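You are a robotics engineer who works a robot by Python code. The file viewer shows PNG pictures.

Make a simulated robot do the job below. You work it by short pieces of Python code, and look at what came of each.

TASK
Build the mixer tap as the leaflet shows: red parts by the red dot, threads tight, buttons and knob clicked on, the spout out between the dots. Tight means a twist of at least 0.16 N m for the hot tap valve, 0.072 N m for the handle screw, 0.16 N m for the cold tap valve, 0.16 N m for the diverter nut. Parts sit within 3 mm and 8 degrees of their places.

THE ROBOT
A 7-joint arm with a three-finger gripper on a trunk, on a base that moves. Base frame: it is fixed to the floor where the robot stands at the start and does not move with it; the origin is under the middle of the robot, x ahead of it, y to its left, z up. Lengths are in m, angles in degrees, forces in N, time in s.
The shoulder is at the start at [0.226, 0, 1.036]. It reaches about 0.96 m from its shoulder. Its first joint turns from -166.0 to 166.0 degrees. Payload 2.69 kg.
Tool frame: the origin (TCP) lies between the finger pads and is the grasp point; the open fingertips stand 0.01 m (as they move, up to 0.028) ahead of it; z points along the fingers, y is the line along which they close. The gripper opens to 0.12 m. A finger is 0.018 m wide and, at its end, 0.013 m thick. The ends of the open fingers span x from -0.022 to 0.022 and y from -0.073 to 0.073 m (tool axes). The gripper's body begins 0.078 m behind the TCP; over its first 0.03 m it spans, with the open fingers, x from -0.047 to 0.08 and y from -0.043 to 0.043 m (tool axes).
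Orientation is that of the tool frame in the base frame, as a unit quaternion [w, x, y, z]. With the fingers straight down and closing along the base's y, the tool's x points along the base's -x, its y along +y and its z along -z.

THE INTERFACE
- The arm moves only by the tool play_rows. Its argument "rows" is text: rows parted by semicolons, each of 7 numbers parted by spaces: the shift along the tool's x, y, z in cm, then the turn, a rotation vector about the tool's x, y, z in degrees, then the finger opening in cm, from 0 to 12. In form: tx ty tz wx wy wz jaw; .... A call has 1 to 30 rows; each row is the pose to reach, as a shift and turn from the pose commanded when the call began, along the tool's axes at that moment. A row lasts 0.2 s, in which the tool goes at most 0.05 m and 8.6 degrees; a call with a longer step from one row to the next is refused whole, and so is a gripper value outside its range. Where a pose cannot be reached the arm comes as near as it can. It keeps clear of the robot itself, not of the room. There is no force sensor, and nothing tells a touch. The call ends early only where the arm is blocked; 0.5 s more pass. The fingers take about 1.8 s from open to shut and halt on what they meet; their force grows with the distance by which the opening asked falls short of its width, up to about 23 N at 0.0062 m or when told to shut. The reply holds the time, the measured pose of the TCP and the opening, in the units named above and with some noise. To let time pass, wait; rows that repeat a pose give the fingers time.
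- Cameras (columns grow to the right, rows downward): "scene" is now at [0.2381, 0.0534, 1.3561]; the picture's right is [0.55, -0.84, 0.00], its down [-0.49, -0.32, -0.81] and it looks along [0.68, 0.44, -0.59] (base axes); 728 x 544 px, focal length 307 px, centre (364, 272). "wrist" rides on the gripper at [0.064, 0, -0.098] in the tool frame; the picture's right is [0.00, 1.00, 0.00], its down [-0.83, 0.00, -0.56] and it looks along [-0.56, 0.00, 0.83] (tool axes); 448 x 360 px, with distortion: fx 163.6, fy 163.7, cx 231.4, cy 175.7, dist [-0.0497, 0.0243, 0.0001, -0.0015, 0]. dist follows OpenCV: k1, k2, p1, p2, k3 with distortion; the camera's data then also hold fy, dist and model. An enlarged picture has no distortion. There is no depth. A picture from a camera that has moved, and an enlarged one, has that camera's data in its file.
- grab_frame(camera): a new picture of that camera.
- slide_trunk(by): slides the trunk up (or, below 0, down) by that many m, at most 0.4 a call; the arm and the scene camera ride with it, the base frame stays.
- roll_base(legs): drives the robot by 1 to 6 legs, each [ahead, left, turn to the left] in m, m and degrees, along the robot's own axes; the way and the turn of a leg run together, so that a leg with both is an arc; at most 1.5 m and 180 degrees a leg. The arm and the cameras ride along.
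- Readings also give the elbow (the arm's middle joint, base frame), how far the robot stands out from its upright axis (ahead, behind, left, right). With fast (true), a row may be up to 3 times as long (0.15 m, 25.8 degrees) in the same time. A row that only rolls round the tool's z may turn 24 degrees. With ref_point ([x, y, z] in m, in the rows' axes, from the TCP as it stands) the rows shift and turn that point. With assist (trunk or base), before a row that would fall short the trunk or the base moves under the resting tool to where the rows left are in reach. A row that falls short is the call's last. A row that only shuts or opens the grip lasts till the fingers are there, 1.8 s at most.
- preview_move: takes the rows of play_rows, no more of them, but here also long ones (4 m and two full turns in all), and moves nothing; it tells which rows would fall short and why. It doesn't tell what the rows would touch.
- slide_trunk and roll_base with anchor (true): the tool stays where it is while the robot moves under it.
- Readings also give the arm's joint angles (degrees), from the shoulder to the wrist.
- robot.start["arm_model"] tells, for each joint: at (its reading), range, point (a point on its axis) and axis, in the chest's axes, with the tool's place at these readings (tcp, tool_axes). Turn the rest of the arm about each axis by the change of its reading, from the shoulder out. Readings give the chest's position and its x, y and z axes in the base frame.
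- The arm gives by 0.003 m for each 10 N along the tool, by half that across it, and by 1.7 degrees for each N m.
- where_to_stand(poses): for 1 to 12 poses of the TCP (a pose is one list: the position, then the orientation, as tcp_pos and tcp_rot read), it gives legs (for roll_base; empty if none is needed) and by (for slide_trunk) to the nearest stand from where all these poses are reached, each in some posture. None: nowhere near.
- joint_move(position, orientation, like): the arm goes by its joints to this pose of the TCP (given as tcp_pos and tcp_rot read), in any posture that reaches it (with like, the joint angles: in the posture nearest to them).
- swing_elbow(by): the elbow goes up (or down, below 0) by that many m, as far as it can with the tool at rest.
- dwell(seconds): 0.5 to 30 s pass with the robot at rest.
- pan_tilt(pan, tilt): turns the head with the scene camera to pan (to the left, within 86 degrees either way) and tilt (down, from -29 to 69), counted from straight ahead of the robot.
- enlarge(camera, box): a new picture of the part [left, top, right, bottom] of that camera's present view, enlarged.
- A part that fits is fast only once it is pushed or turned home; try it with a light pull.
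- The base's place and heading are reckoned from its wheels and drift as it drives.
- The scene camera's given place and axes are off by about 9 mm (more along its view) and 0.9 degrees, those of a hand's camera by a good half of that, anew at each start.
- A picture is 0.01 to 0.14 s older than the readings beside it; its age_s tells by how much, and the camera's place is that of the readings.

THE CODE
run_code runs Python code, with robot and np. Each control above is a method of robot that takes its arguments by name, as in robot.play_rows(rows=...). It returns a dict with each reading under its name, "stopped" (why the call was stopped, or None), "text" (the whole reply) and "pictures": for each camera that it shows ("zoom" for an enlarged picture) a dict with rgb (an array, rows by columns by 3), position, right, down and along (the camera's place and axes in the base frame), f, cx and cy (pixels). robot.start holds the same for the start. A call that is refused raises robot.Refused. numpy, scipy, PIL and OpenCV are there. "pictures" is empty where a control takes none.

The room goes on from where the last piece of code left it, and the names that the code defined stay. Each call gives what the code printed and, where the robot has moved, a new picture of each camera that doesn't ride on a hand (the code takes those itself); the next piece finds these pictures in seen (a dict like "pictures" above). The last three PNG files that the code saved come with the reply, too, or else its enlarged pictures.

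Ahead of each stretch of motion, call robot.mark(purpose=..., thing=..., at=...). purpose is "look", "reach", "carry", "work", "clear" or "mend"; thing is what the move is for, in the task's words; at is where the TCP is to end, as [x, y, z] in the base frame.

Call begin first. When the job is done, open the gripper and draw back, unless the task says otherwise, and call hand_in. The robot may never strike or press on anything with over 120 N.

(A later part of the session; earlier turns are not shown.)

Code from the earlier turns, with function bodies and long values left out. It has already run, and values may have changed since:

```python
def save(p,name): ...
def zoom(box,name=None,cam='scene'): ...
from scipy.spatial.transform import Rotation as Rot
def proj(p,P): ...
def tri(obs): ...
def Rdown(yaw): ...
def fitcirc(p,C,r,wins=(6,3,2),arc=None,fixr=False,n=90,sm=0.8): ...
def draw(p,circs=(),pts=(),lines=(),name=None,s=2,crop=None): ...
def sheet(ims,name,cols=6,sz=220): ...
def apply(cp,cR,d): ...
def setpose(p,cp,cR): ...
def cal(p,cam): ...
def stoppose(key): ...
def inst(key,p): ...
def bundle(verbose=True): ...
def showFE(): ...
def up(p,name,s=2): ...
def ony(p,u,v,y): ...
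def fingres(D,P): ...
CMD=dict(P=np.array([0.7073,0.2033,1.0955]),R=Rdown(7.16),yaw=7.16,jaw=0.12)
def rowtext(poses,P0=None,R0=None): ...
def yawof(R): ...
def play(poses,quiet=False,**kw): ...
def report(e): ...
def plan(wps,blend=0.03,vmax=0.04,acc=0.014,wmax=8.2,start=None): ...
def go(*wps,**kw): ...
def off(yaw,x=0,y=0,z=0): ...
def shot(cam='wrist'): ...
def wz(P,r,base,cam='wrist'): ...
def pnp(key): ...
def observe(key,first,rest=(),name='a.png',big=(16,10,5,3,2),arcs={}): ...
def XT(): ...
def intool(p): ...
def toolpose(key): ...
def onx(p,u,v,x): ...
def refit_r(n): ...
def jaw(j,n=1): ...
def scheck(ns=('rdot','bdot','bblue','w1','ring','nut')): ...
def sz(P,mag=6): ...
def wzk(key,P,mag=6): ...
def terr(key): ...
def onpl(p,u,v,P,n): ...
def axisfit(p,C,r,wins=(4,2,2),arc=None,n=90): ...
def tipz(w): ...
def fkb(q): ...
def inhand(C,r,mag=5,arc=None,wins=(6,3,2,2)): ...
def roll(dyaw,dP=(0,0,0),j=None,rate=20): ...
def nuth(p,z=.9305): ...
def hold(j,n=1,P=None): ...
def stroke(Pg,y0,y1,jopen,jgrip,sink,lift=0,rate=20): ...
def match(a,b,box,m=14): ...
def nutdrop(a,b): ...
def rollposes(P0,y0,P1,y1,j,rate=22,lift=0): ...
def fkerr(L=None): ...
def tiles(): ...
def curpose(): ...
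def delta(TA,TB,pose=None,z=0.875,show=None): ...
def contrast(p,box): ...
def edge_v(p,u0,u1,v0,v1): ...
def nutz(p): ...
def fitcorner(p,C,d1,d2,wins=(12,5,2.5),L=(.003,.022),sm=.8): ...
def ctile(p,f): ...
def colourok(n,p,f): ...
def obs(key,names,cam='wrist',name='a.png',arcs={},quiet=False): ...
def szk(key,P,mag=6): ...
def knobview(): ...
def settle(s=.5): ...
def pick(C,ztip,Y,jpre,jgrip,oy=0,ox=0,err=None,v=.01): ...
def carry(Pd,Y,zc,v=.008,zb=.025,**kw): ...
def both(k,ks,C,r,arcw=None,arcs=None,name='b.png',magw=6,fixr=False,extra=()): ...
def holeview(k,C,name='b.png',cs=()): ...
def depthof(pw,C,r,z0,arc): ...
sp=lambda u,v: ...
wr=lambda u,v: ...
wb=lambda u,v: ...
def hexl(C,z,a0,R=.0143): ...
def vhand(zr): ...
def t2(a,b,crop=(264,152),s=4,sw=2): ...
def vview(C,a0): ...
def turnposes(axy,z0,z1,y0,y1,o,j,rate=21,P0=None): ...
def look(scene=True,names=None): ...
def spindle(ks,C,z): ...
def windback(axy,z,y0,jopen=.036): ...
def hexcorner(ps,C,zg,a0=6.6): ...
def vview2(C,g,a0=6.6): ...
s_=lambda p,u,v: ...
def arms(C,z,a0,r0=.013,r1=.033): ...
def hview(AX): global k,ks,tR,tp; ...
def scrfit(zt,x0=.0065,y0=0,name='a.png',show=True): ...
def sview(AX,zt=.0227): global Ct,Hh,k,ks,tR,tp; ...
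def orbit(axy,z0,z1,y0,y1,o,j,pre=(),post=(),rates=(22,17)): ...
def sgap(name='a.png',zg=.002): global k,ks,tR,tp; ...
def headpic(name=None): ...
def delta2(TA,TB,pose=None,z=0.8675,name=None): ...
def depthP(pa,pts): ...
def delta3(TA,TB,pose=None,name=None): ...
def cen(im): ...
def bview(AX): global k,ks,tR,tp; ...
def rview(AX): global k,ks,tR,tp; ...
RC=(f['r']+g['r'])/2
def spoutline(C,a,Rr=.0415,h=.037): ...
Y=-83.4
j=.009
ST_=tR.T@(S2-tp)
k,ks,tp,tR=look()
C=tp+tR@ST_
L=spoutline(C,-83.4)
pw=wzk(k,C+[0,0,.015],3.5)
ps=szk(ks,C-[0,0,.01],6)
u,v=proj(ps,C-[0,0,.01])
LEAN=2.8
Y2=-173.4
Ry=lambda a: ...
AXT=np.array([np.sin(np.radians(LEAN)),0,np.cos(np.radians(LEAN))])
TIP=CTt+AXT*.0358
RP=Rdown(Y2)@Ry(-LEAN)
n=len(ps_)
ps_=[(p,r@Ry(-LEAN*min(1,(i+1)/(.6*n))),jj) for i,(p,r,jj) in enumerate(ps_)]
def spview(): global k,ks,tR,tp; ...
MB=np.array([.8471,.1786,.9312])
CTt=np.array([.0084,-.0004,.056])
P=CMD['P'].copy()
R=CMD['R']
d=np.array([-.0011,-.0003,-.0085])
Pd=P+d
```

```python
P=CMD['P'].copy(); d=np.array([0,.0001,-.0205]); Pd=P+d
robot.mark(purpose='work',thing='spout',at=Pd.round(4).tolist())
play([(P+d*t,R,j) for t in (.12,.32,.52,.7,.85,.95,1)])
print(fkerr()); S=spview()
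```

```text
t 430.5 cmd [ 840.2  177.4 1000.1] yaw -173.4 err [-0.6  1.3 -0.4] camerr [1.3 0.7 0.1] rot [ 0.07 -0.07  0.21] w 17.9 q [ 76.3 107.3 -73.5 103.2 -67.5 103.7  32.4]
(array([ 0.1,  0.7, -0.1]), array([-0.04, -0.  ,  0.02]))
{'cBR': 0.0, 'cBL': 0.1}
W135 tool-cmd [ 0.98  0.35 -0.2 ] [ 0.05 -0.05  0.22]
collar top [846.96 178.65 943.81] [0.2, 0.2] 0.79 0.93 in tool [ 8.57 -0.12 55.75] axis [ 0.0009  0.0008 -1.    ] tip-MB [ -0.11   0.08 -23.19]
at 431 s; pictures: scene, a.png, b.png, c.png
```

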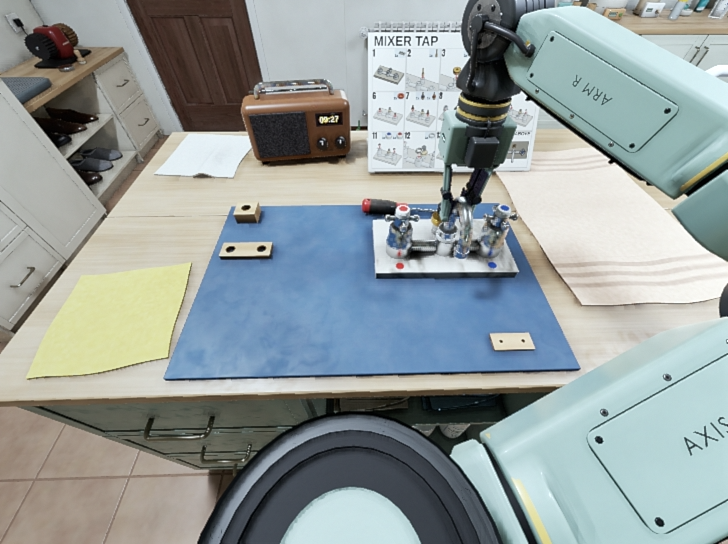

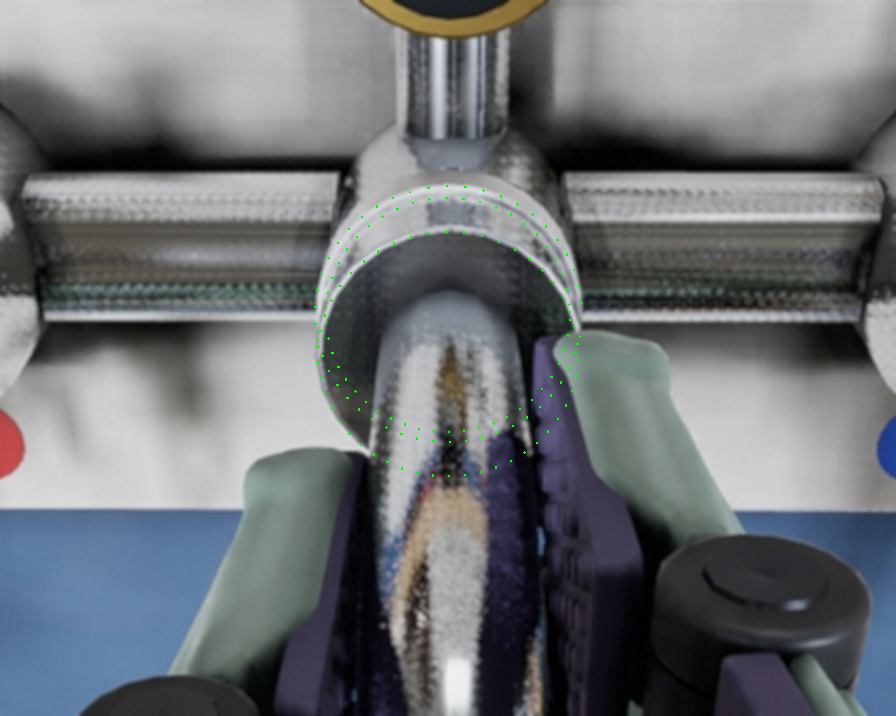

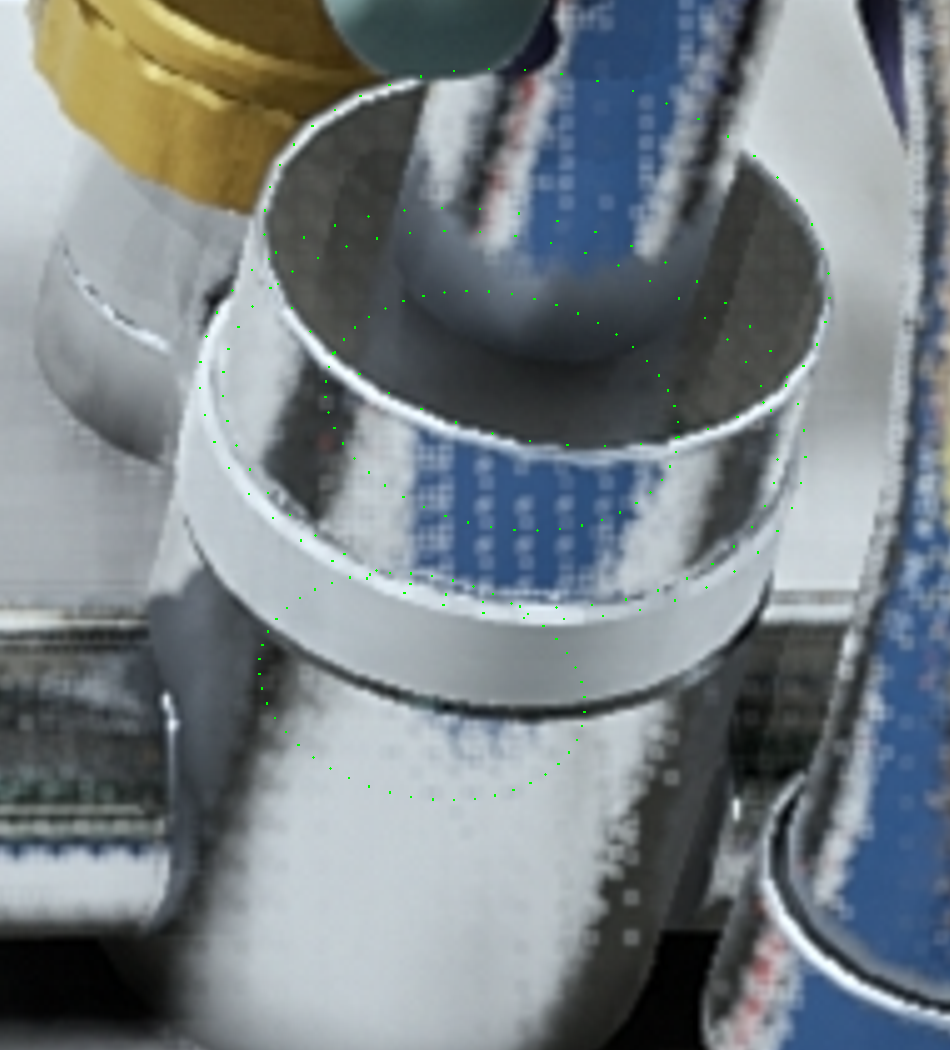

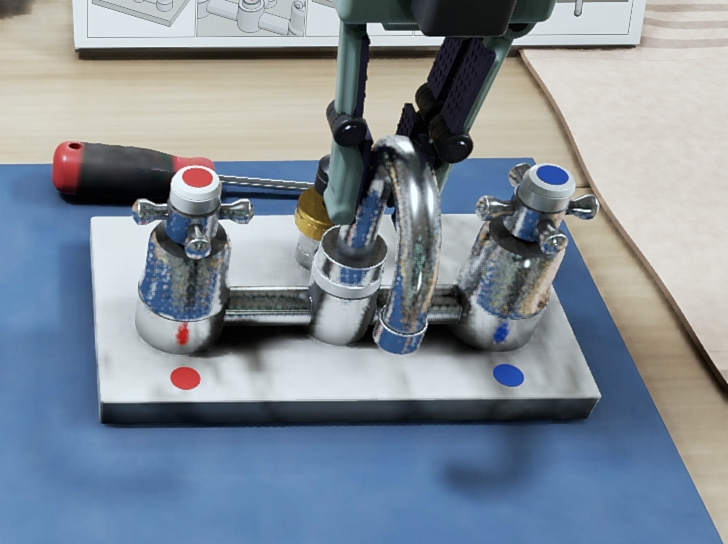

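```python
P=CMD['P'].copy(); d=np.array([0,0,-.006]); Pd=P+d
robot.mark(purpose='work',thing='spout',at=Pd.round(4).tolist())
play([(P+d*t,R,j) for t in (.3,.65,.92,1)])
print(fkerr()); S=spview(); Sp=S.copy()
```

```text
t 431.4 cmd [840.2 177.4 994.1] yaw -173.4 err [-0.6  0.8  5.5] camerr [1.2 0.1 6.4] rot [-0.12 -0.4   0.26] w 17.9 q [ 76.5 107.2 -73.5 103.4 -67.7 103.5  32.4]
(array([ 0.1, -0.2,  4.9]), array([-0.05, -0.21, -0.05]))
{'cBR': 0.1, 'cBL': 0.1}
W136 tool-cmd [1.04 0.3  5.7 ] [-0.11 -0.39  0.23]
collar top [847.22 178.25 943.79] [0.0, 0.0] 0.81 0.98 in tool [ 8.41  0.05 55.71] axis [ 0.0068 -0.0019 -1.    ] tip-MB [  0.36  -0.41 -23.21]
at 431 s; pictures: scene, a.png, b.png, c.png
```

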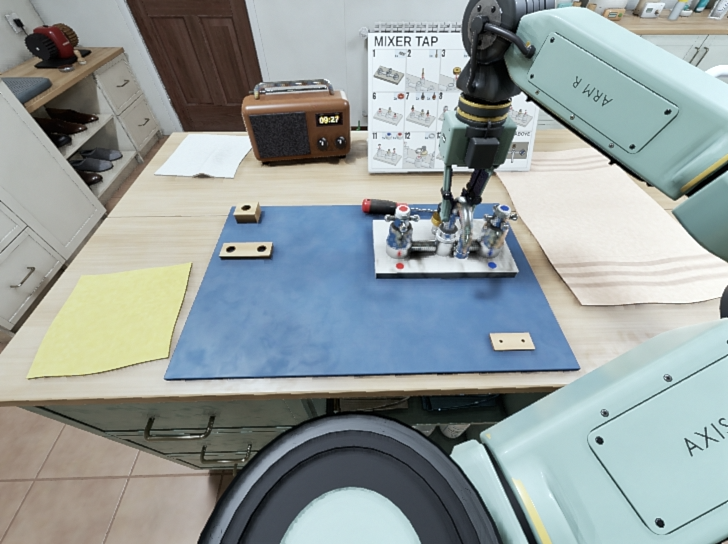

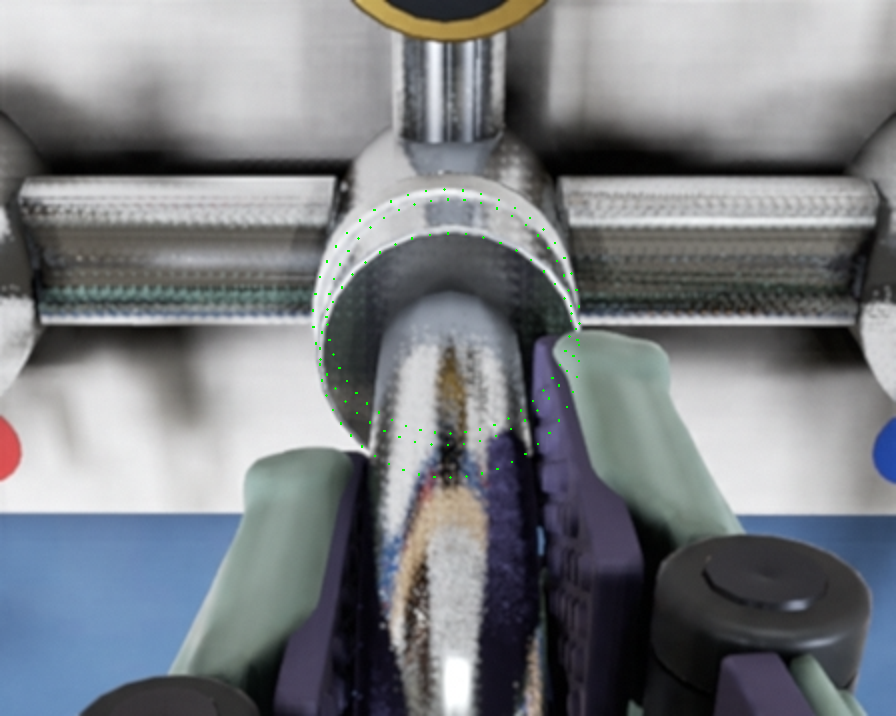

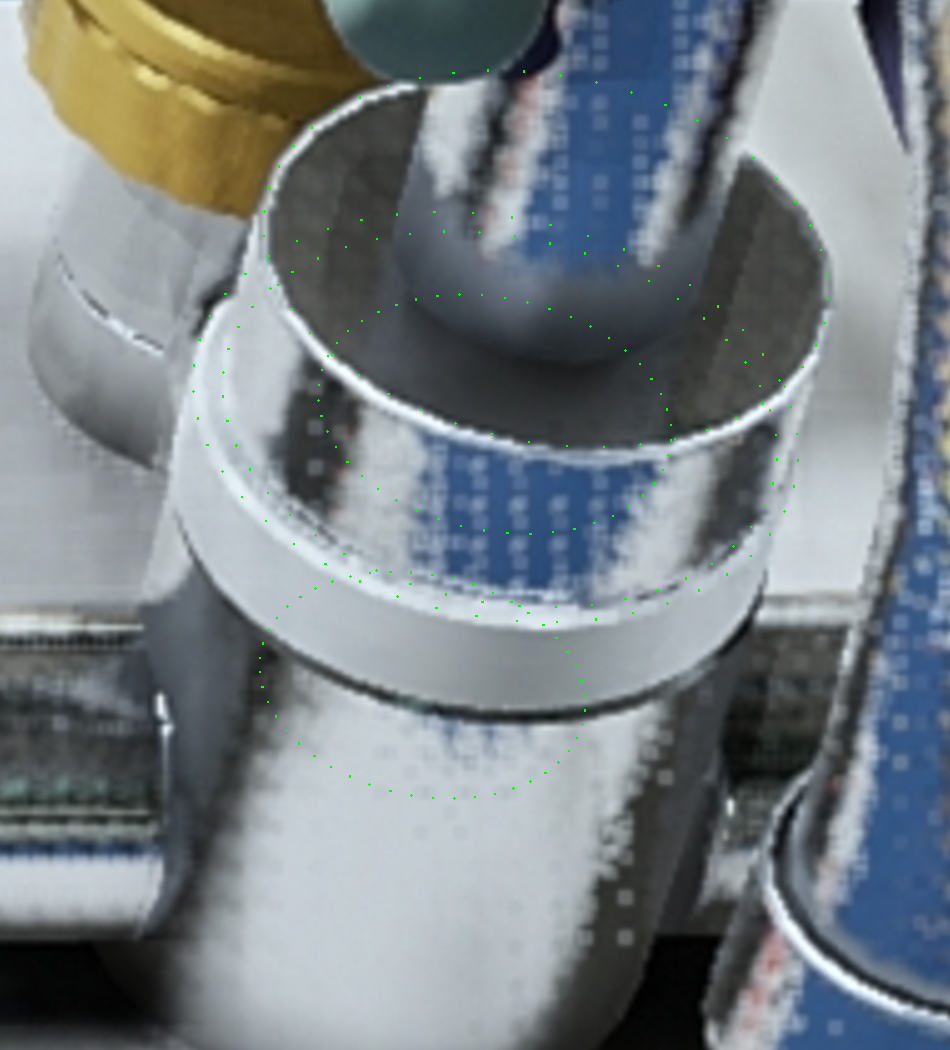

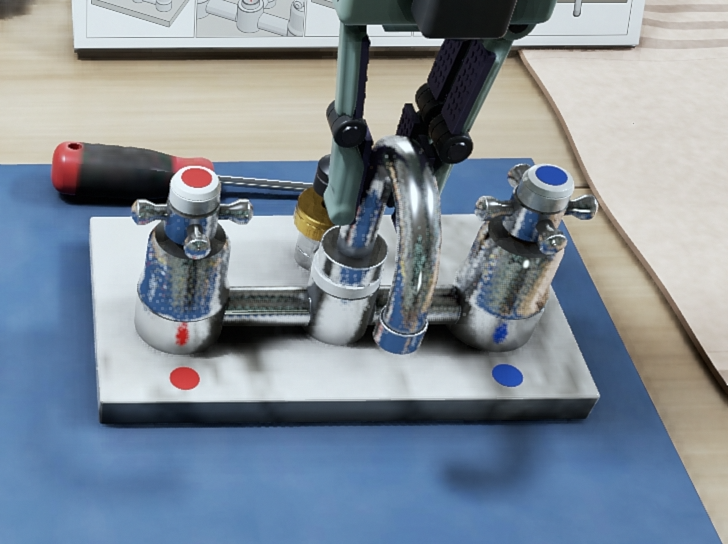

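```python
P=CMD['P'].copy(); d=np.array([0,0,.0092]); Pd=P+d
robot.mark(purpose='work',thing='spout',at=Pd.round(4).tolist())
play([(P+d*t,R,j) for t in (.35,.7,.92,1)])
print(fkerr()); S=spview()
```

```text
t 432.4 cmd [ 840.2  177.4 1003.3] yaw -173.4 err [1.2 0.5 0.2] camerr [ 1.  -0.1 -0.2] rot [-0.11  0.05  0.24] w 17.9 q [ 76.2 107.6 -73.3 102.7 -67.2 104.   32.2]
(array([0.6, 0.1, 0.4]), array([-0.02,  0.05, -0.01]))
{'cBR': 0.0, 'cBL': 0.1}
W137 tool-cmd [ 1.55  0.36 -0.21] [-0.08  0.02  0.2 ]
collar top [847.41 178.3  947.06] [0.0, 0.0] 0.79 0.94 in tool [ 8.49  0.11 55.68] axis [-0.0004 -0.0013 -1.    ] tip-MB [  0.3   -0.34 -19.94]
at 432 s; pictures: scene, a.png, b.png, c.png
```

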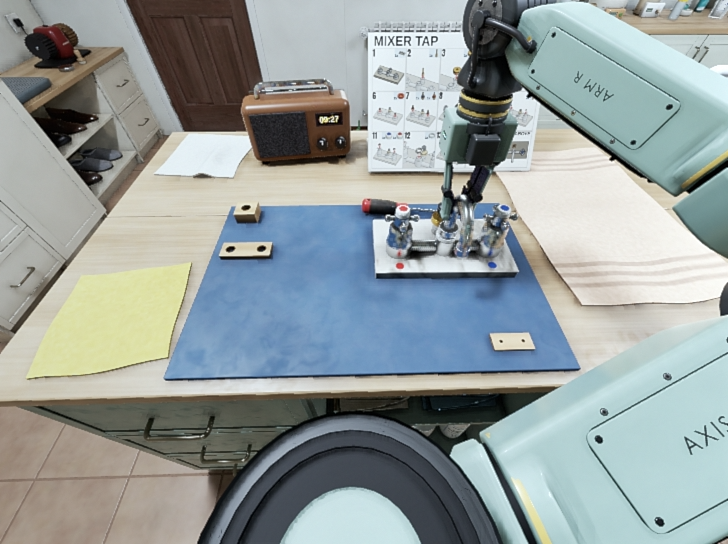

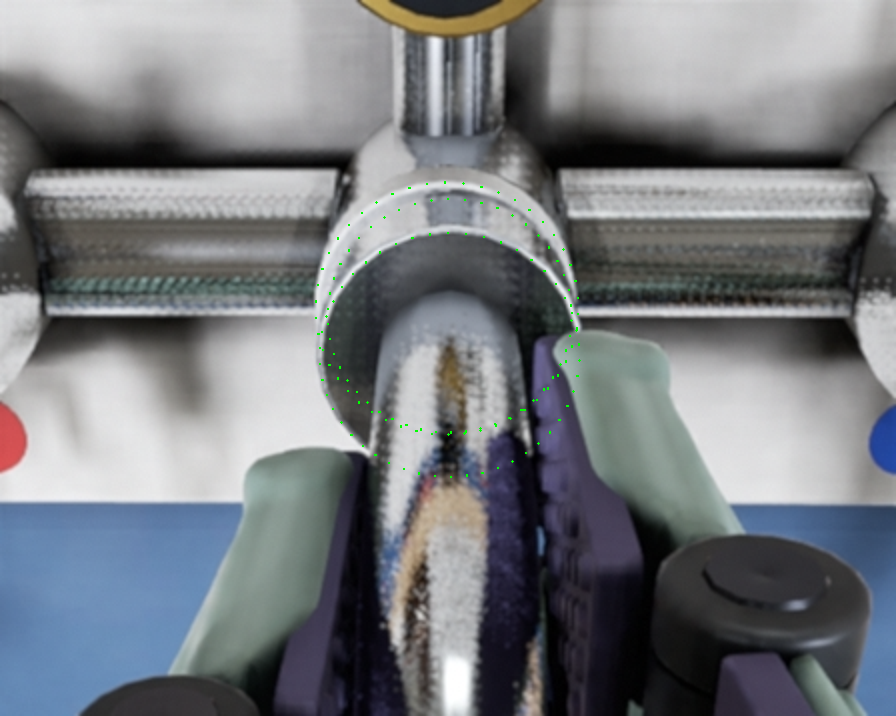

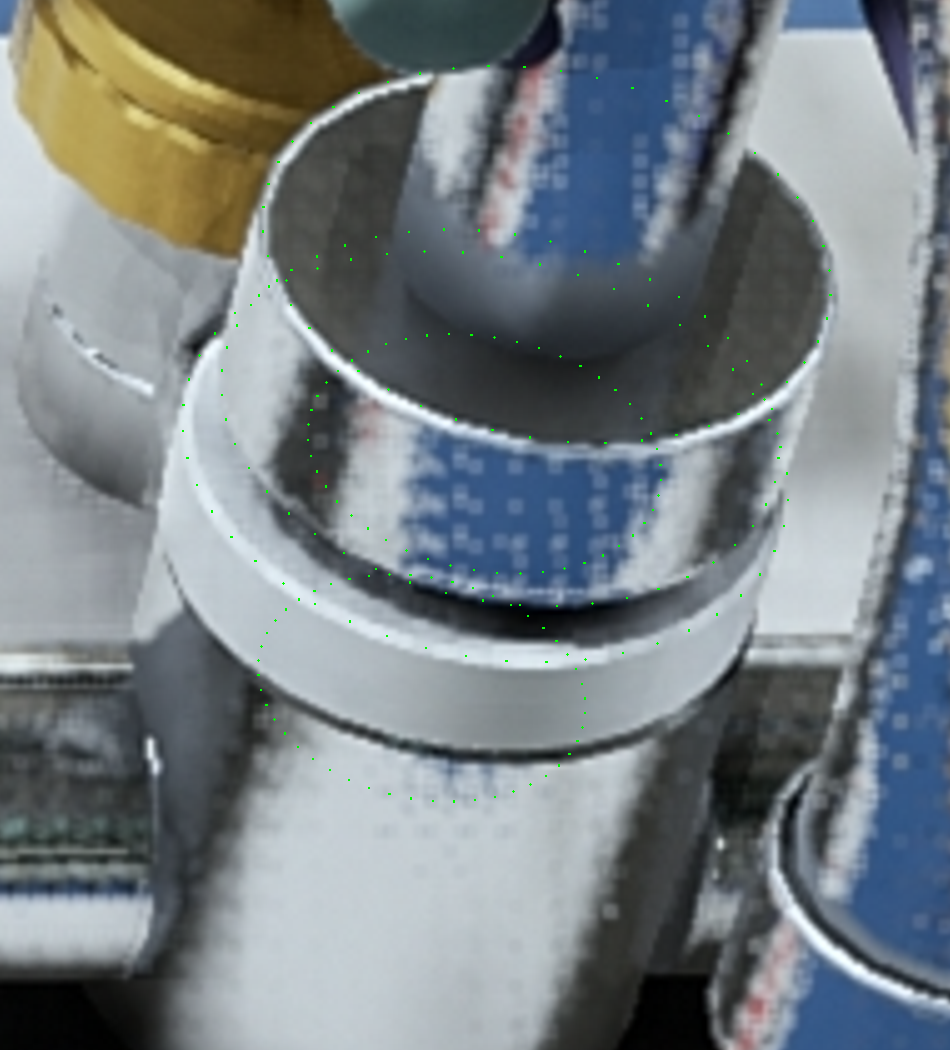

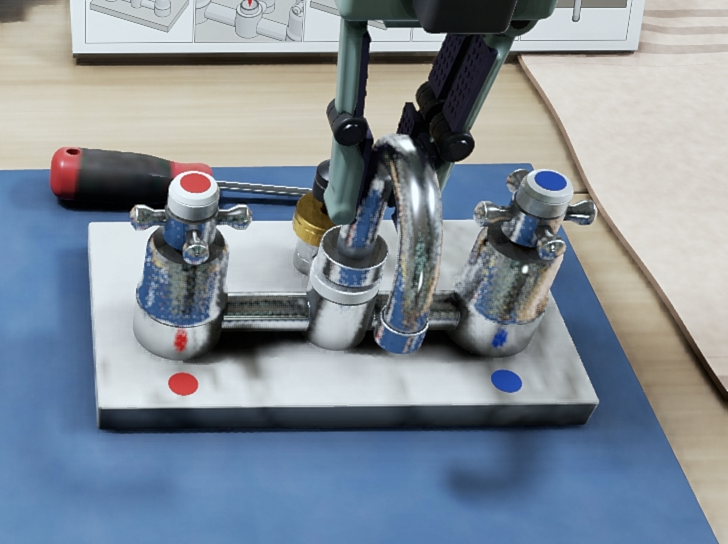

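```python
P=CMD['P'].copy()
robot.mark(purpose='work',thing='spout',at=(P-[0,0,.0035]).round(4).tolist())
P1=np.r_[P[:2]+[-.0001,0],1.0258]; P2=np.r_[P1[:2],1.0195]
play([(P+(P1-P)*t,R,j) for t in (.15,.45,.75,.95,1,1)]+[(P1+(P2-P1)*t,R,j) for t in (.3,.7,1)])
print(fkerr()); S=spview()
if S[2]<.9642:
    P3=np.r_[P1[:2],.9915]
    play([(P2+(P3-P2)*t,R,j) for t in (.1,.3,.5,.66,.78,.88,.96,1)])
    print(fkerr()); S=spview()
```

```text
t 434.5 cmd [ 840.1  177.4 1019.5] yaw -173.4 err [ 0.8  0.7 -0.3] camerr [ 0.9  0.5 -2.5] rot [ 0.09 -0.05  0.21] w 17.9 q [ 76.  108.7 -72.2 101.4 -66.1 105.2  31.8]
(array([ 0.3, -0.2, -1. ]), array([-0.05,  0.06,  0.01]))
{'cBR': 0.2, 'cBL': 0.1}
W138 tool-cmd [ 1.34 -0.24 -1.08] [ 0.04 -0.09  0.22]
collar top [847.31 177.96 962.54] [0.2, 0.2] 0.82 0.91 in tool [ 8.6  -0.03 55.53] axis [ 0.0015  0.0007 -1.    ] tip-MB [ 0.27 -0.62 -4.46]
t 436.2 cmd [840.1 177.4 991.5] yaw -173.4 err [0.1 0.3 9.1] camerr [ 0.3 -0.4  7.2] rot [-0.17 -0.37  0.16] w 17.9 q [ 76.5 107.3 -73.6 103.5 -67.8 103.3  32.4]
(array([0.7, 0.1, 7.1]), array([-0.16, -0.36, -0.01]))
{'cBR': 0.1, 'cBL': 0.1}
W139 tool-cmd [ 0.96 -0.13  8.22] [-0.15 -0.41  0.16]
collar top [846.91 177.83 943.7 ] [0.1, 0.1] 0.86 0.92 in tool [ 8.26 -0.01 55.72] axis [ 0.0071 -0.0027 -1.    ] tip-MB [  0.06  -0.87 -23.3 ]
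at 436 s; pictures: scene, a.png, b.png, c.png
```

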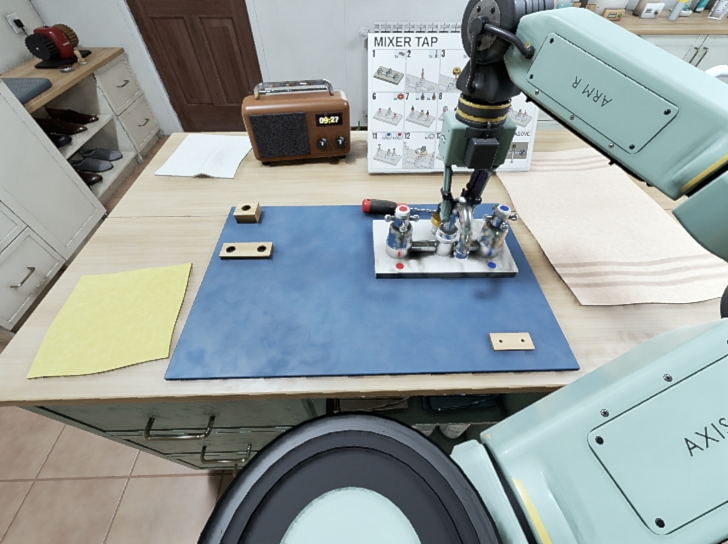

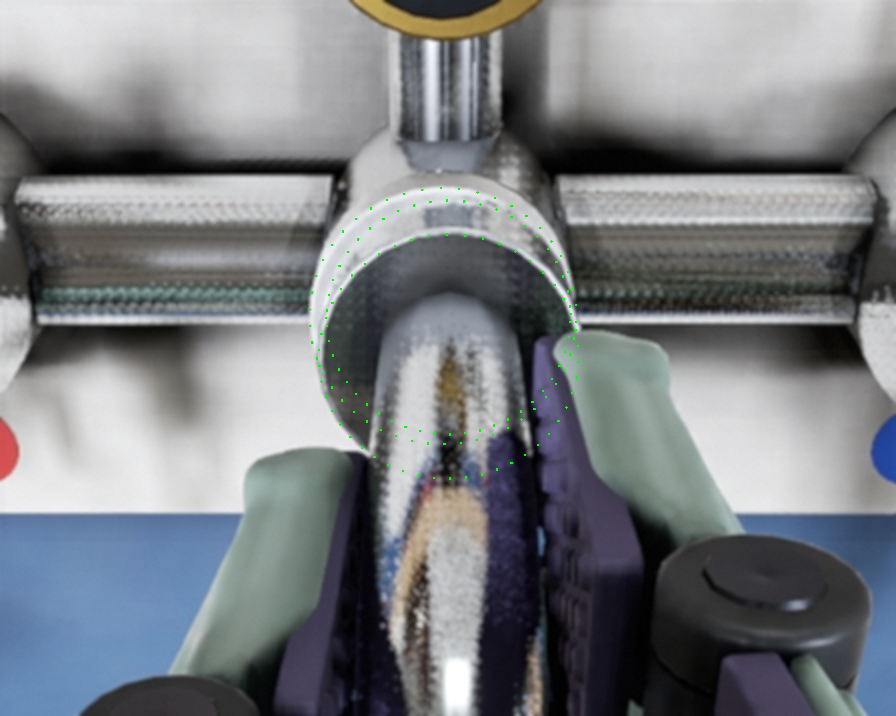

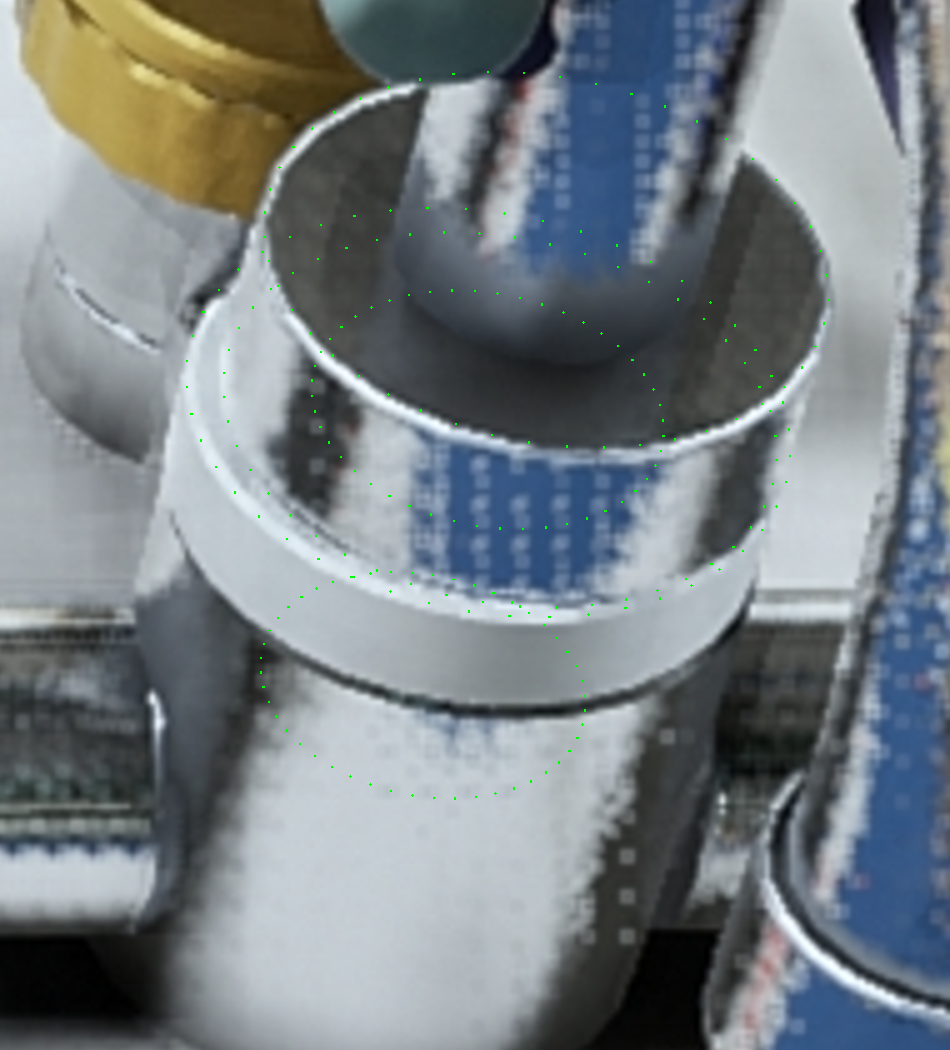

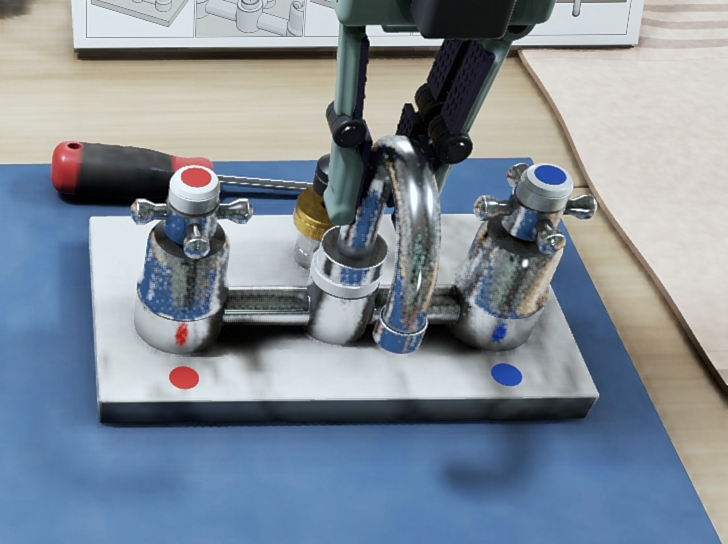

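```python
P=CMD['P'].copy(); P1=np.r_[P[:2]+[0,.0002],.9992]
Pe=np.array([.72,.06,1.12])
robot.mark(purpose='clear',thing='spout',at=Pe.tolist())
play([(P+(P1-P)*.5,R,j),(P+(P1-P)*.9,R,j),(P1,R,j),(P1,R,.036)],quiet=True)
ps_=plan([(np.r_[P1[:2],1.10],Y2,.036,.025),(Pe,Y2,.06,.035)],blend=.03)
n=len(ps_); ps_=[(p,r@Ry(-LEAN*max(0,min(1,2*(1-(i+1)/n)))),jj) for i,(p,r,jj) in enumerate(ps_)]
play(ps_)
k,ks,tp,tR=look()
ps=szk(ks,[.84,.178,.95],4); up(ps,'a.png'); PSf=ps
pw=wzk(k,[.82,.178,.96],2); up(pw,'b.png',3); PWf=pw
zoom([440,131,440+92,131+42],'c.png')
```

```text
t 440.4 cmd [ 720.   60. 1120.] yaw -173.4 err [-0.6 -0.3  0.9] camerr [ 2.2 -0.3 -0.3] rot [ 0.04 -0.14  0.22] w 59.9 q [100.4 111.3 -56.  102.5 -58.8 115.3  16.4]
{'bdot': 0.2, 'cFR': 0.6, 'cFL': 0.5}
W140 tool-cmd [ 1.26 -0.47 -0.13] [ 0.04 -0.07  0.32]
at 440 s; pictures: scene, a.png, b.png, c.png
```

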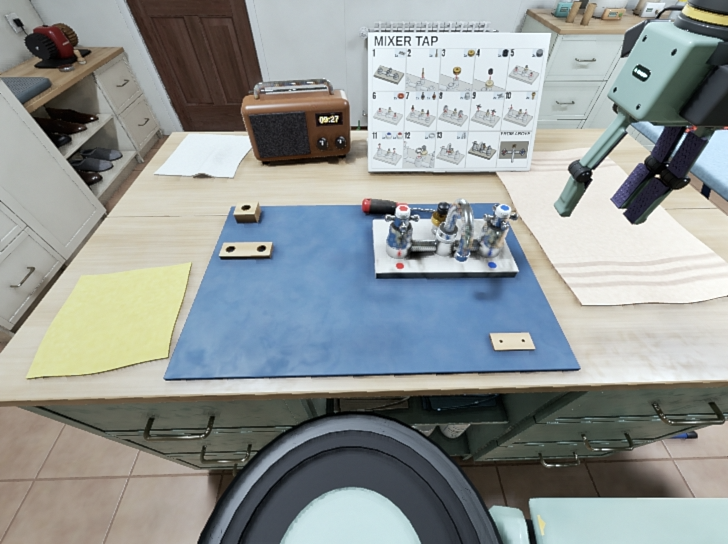

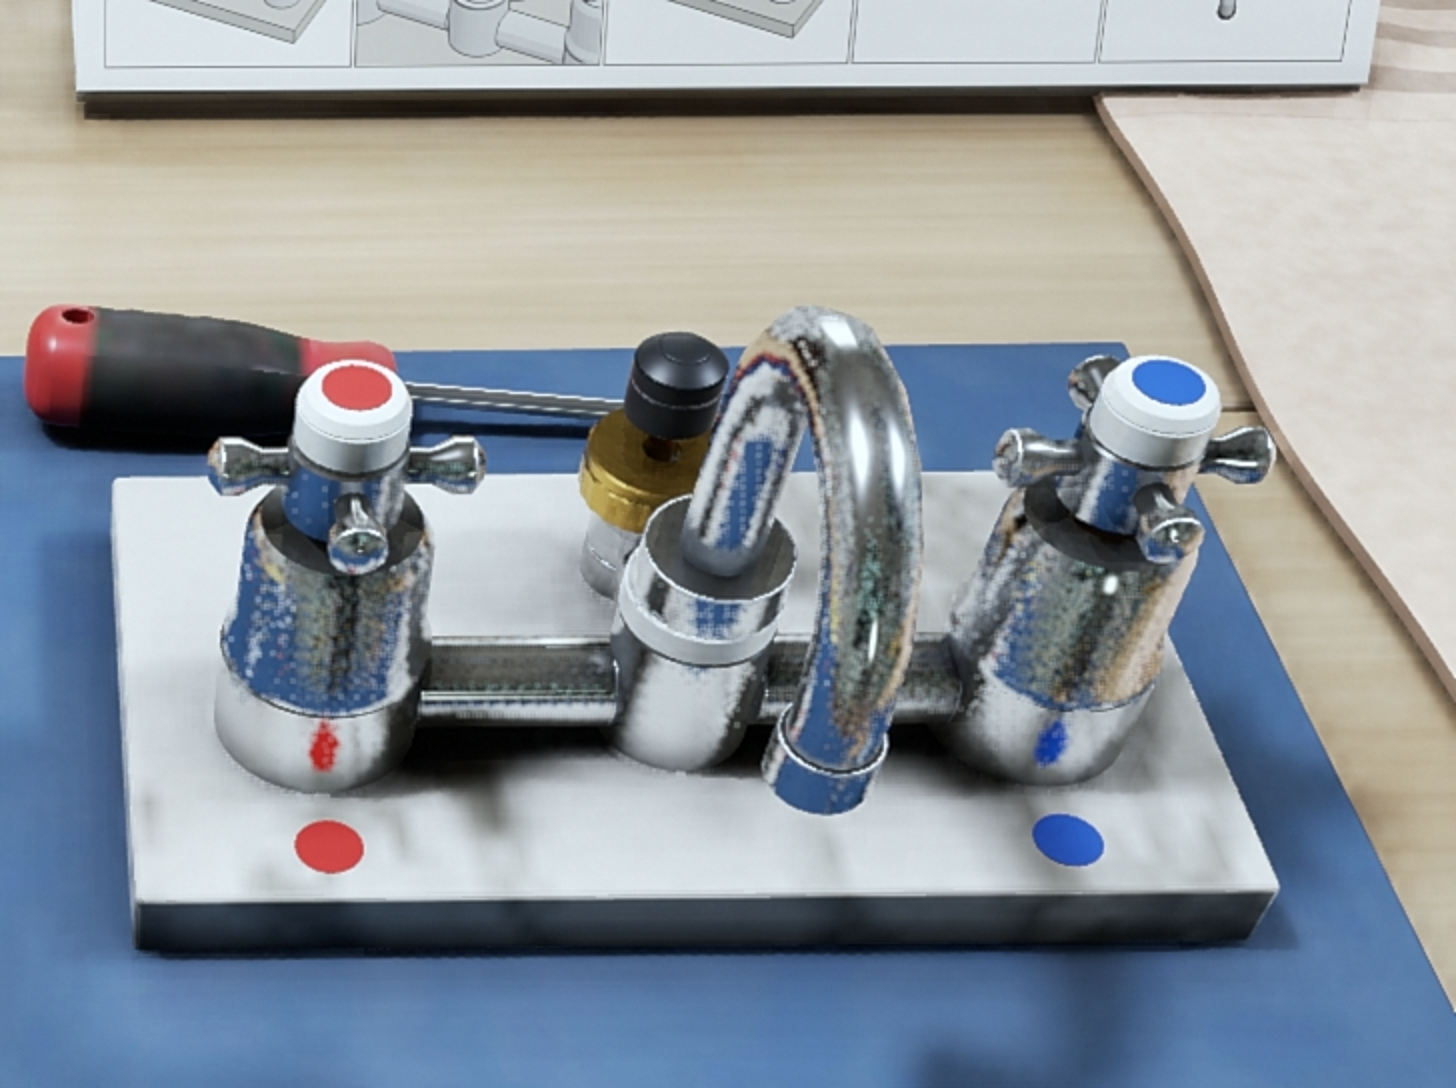

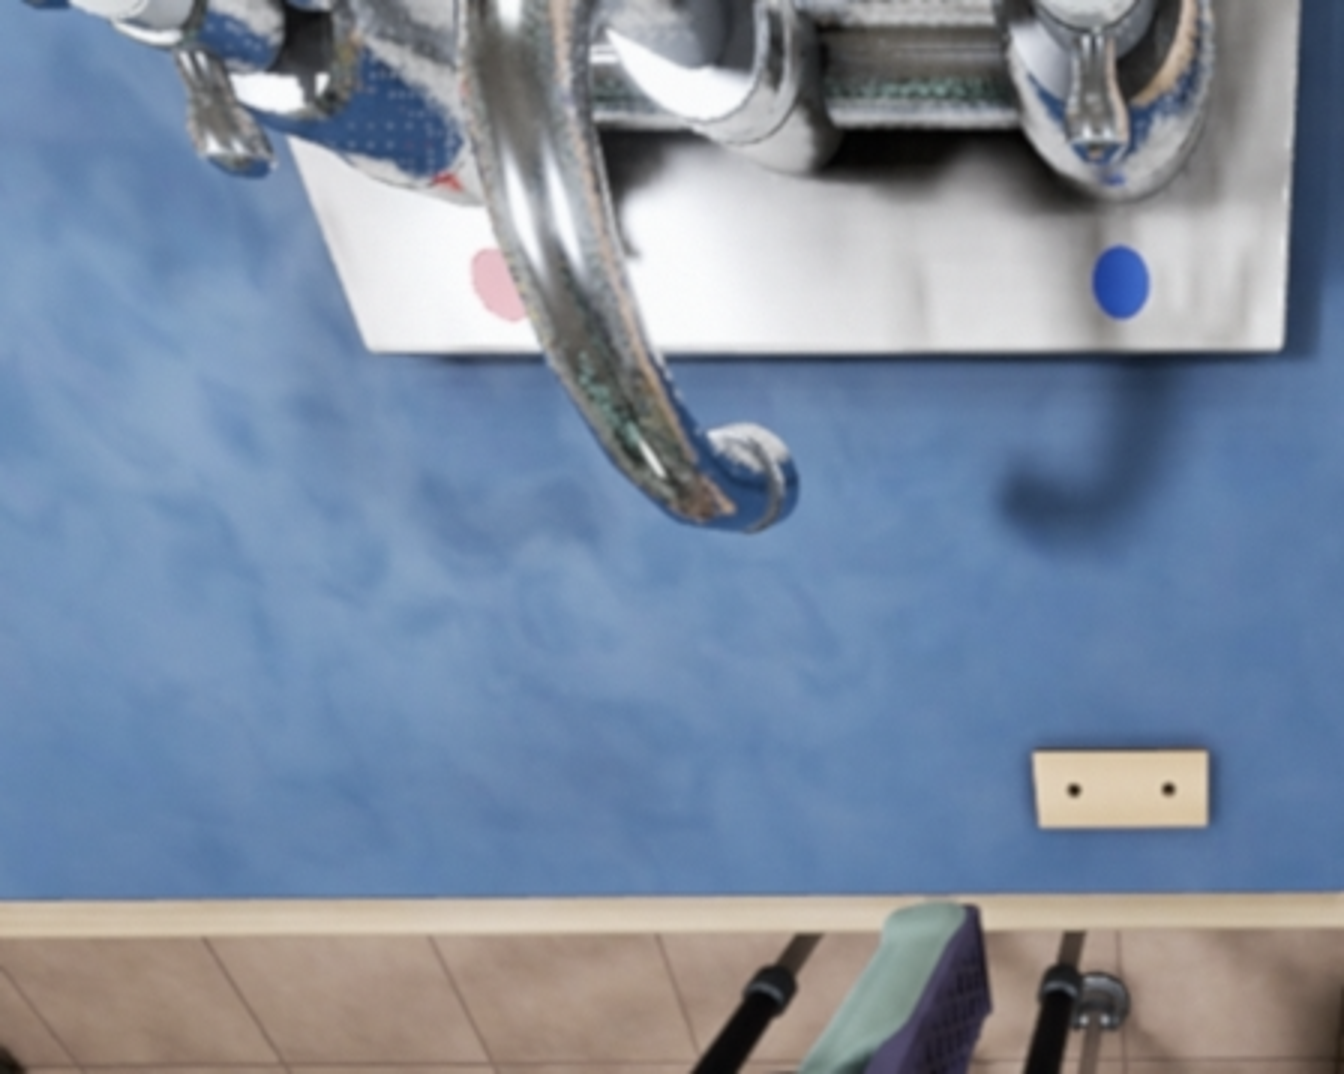

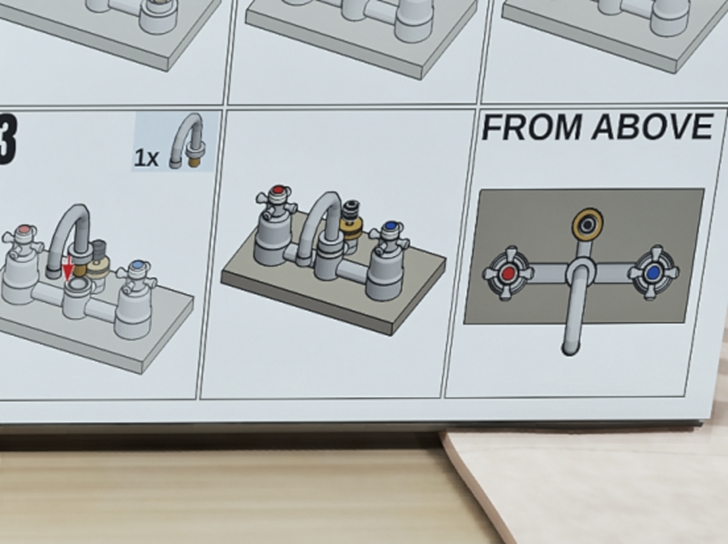

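```python
A0=np.array([.765,.169,.968])
pw=wzk(k,A0,6); ps=szk(ks,A0)
P_,e=tri([(PSf,826/2,738/2),(PWf,735/3,478/3)]); print('outlet rim',(P_*1e3).round(1),e)
f=fitcirc(pw,P_,.0107,wins=(8,4,2),arc=[(200,380)]); g=fitcirc(ps,P_,.0107,wins=(6,3,2),arc=[(90,280)])
P_,e=tri([(pw,*f['uv']),(ps,*g['uv'])]); d=P_-MB; print('outlet rim',(P_*1e3).round(1),e,'direction',np.degrees(np.arctan2(d[1],d[0]))%360,'(wanted 186.6)')
u,v=proj(ps,P_); u2,v2=proj(pw,P_)
pc=szk(ks,[.847,.178,.94]); c=fitcirc(pc,np.array([.8465,.178,.9443]),.0165,wins=(5,3,2),arc=[(80,290)],fixr=True); print('collar',(c['C']*1e3).round(1))
u3,v3=proj(pc,c['C'])
sheet([('s',draw(ps,[(P_,g['r'])],crop=[u-80,v-80,u+80,v+80],s=4)),('w',draw(pw,[(P_,f['r'])],crop=[u2-100,v2-100,u2+100,v2+100],s=3)),('collar',draw(pc,[(c['C'],.0165)],crop=[u3-90,v3-70,u3+90,v3+110],s=4))],'a.png',cols=3,sz=480)
for nm,C in (('red',[.8373,.2627,.9878]),('blue',[.8569,.0939,.9878])):
    p=szk(ks,C); c=fitcirc(p,np.array(C),.00745,wins=(4,2,2)); print(nm,((c['C']-C)*1e3).round(2),round(c['r']*1e3,2))
zoom([366,48,366+170,48+40],'b.png')
```

```text
outlet rim [765.7 168.9 967.5] [0.0, 0.0]
outlet rim [764.8 168.3 970. ] [0.1, 0.1] direction 187.10498153667524 (wanted 186.6)
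collar [845.  177.8 944.3]
red [ 0.1  -0.09  0.  ] 7.44
blue [-0.08  0.03  0.  ] 7.48
at 440 s; pictures: a.png, b.png
```

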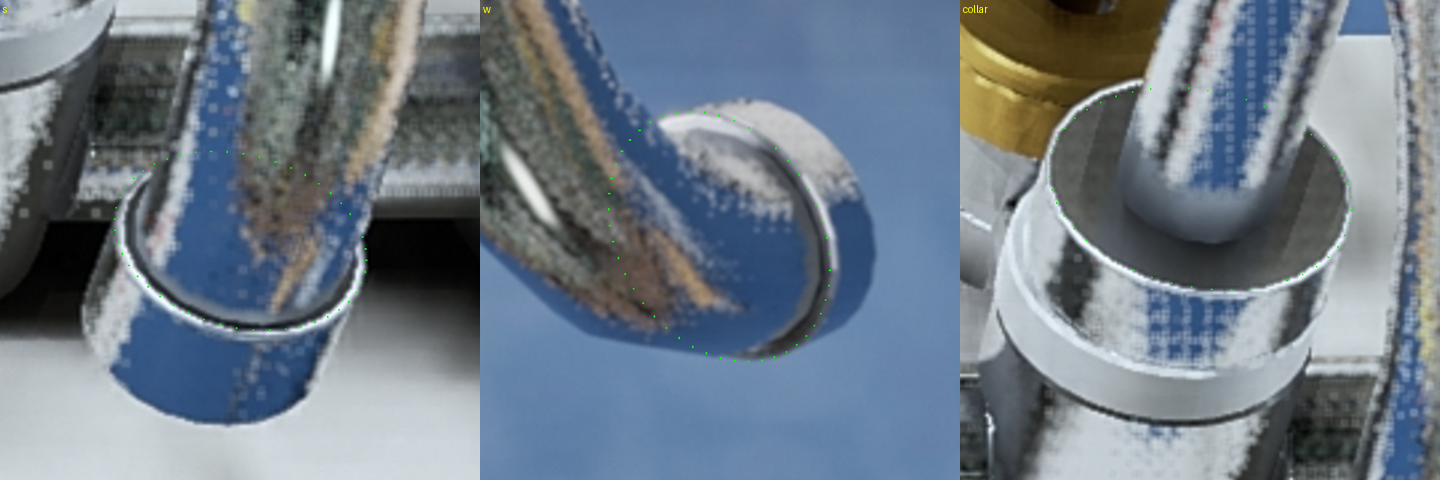

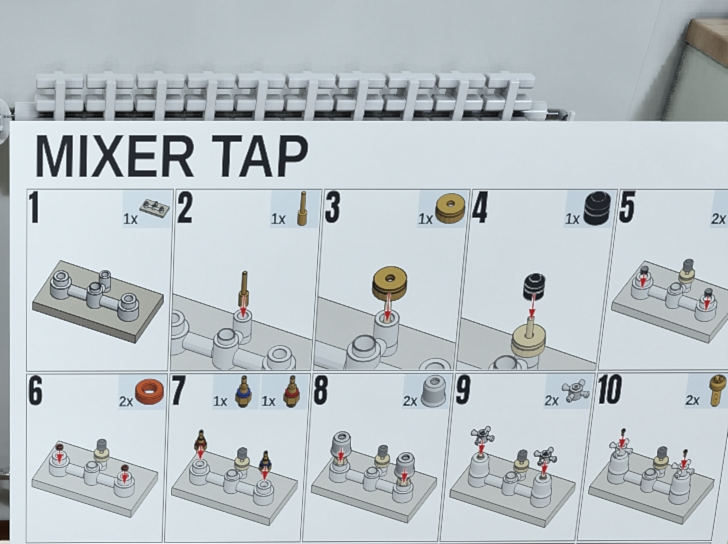

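Request:
hand_in()

```text
Handed in.
```

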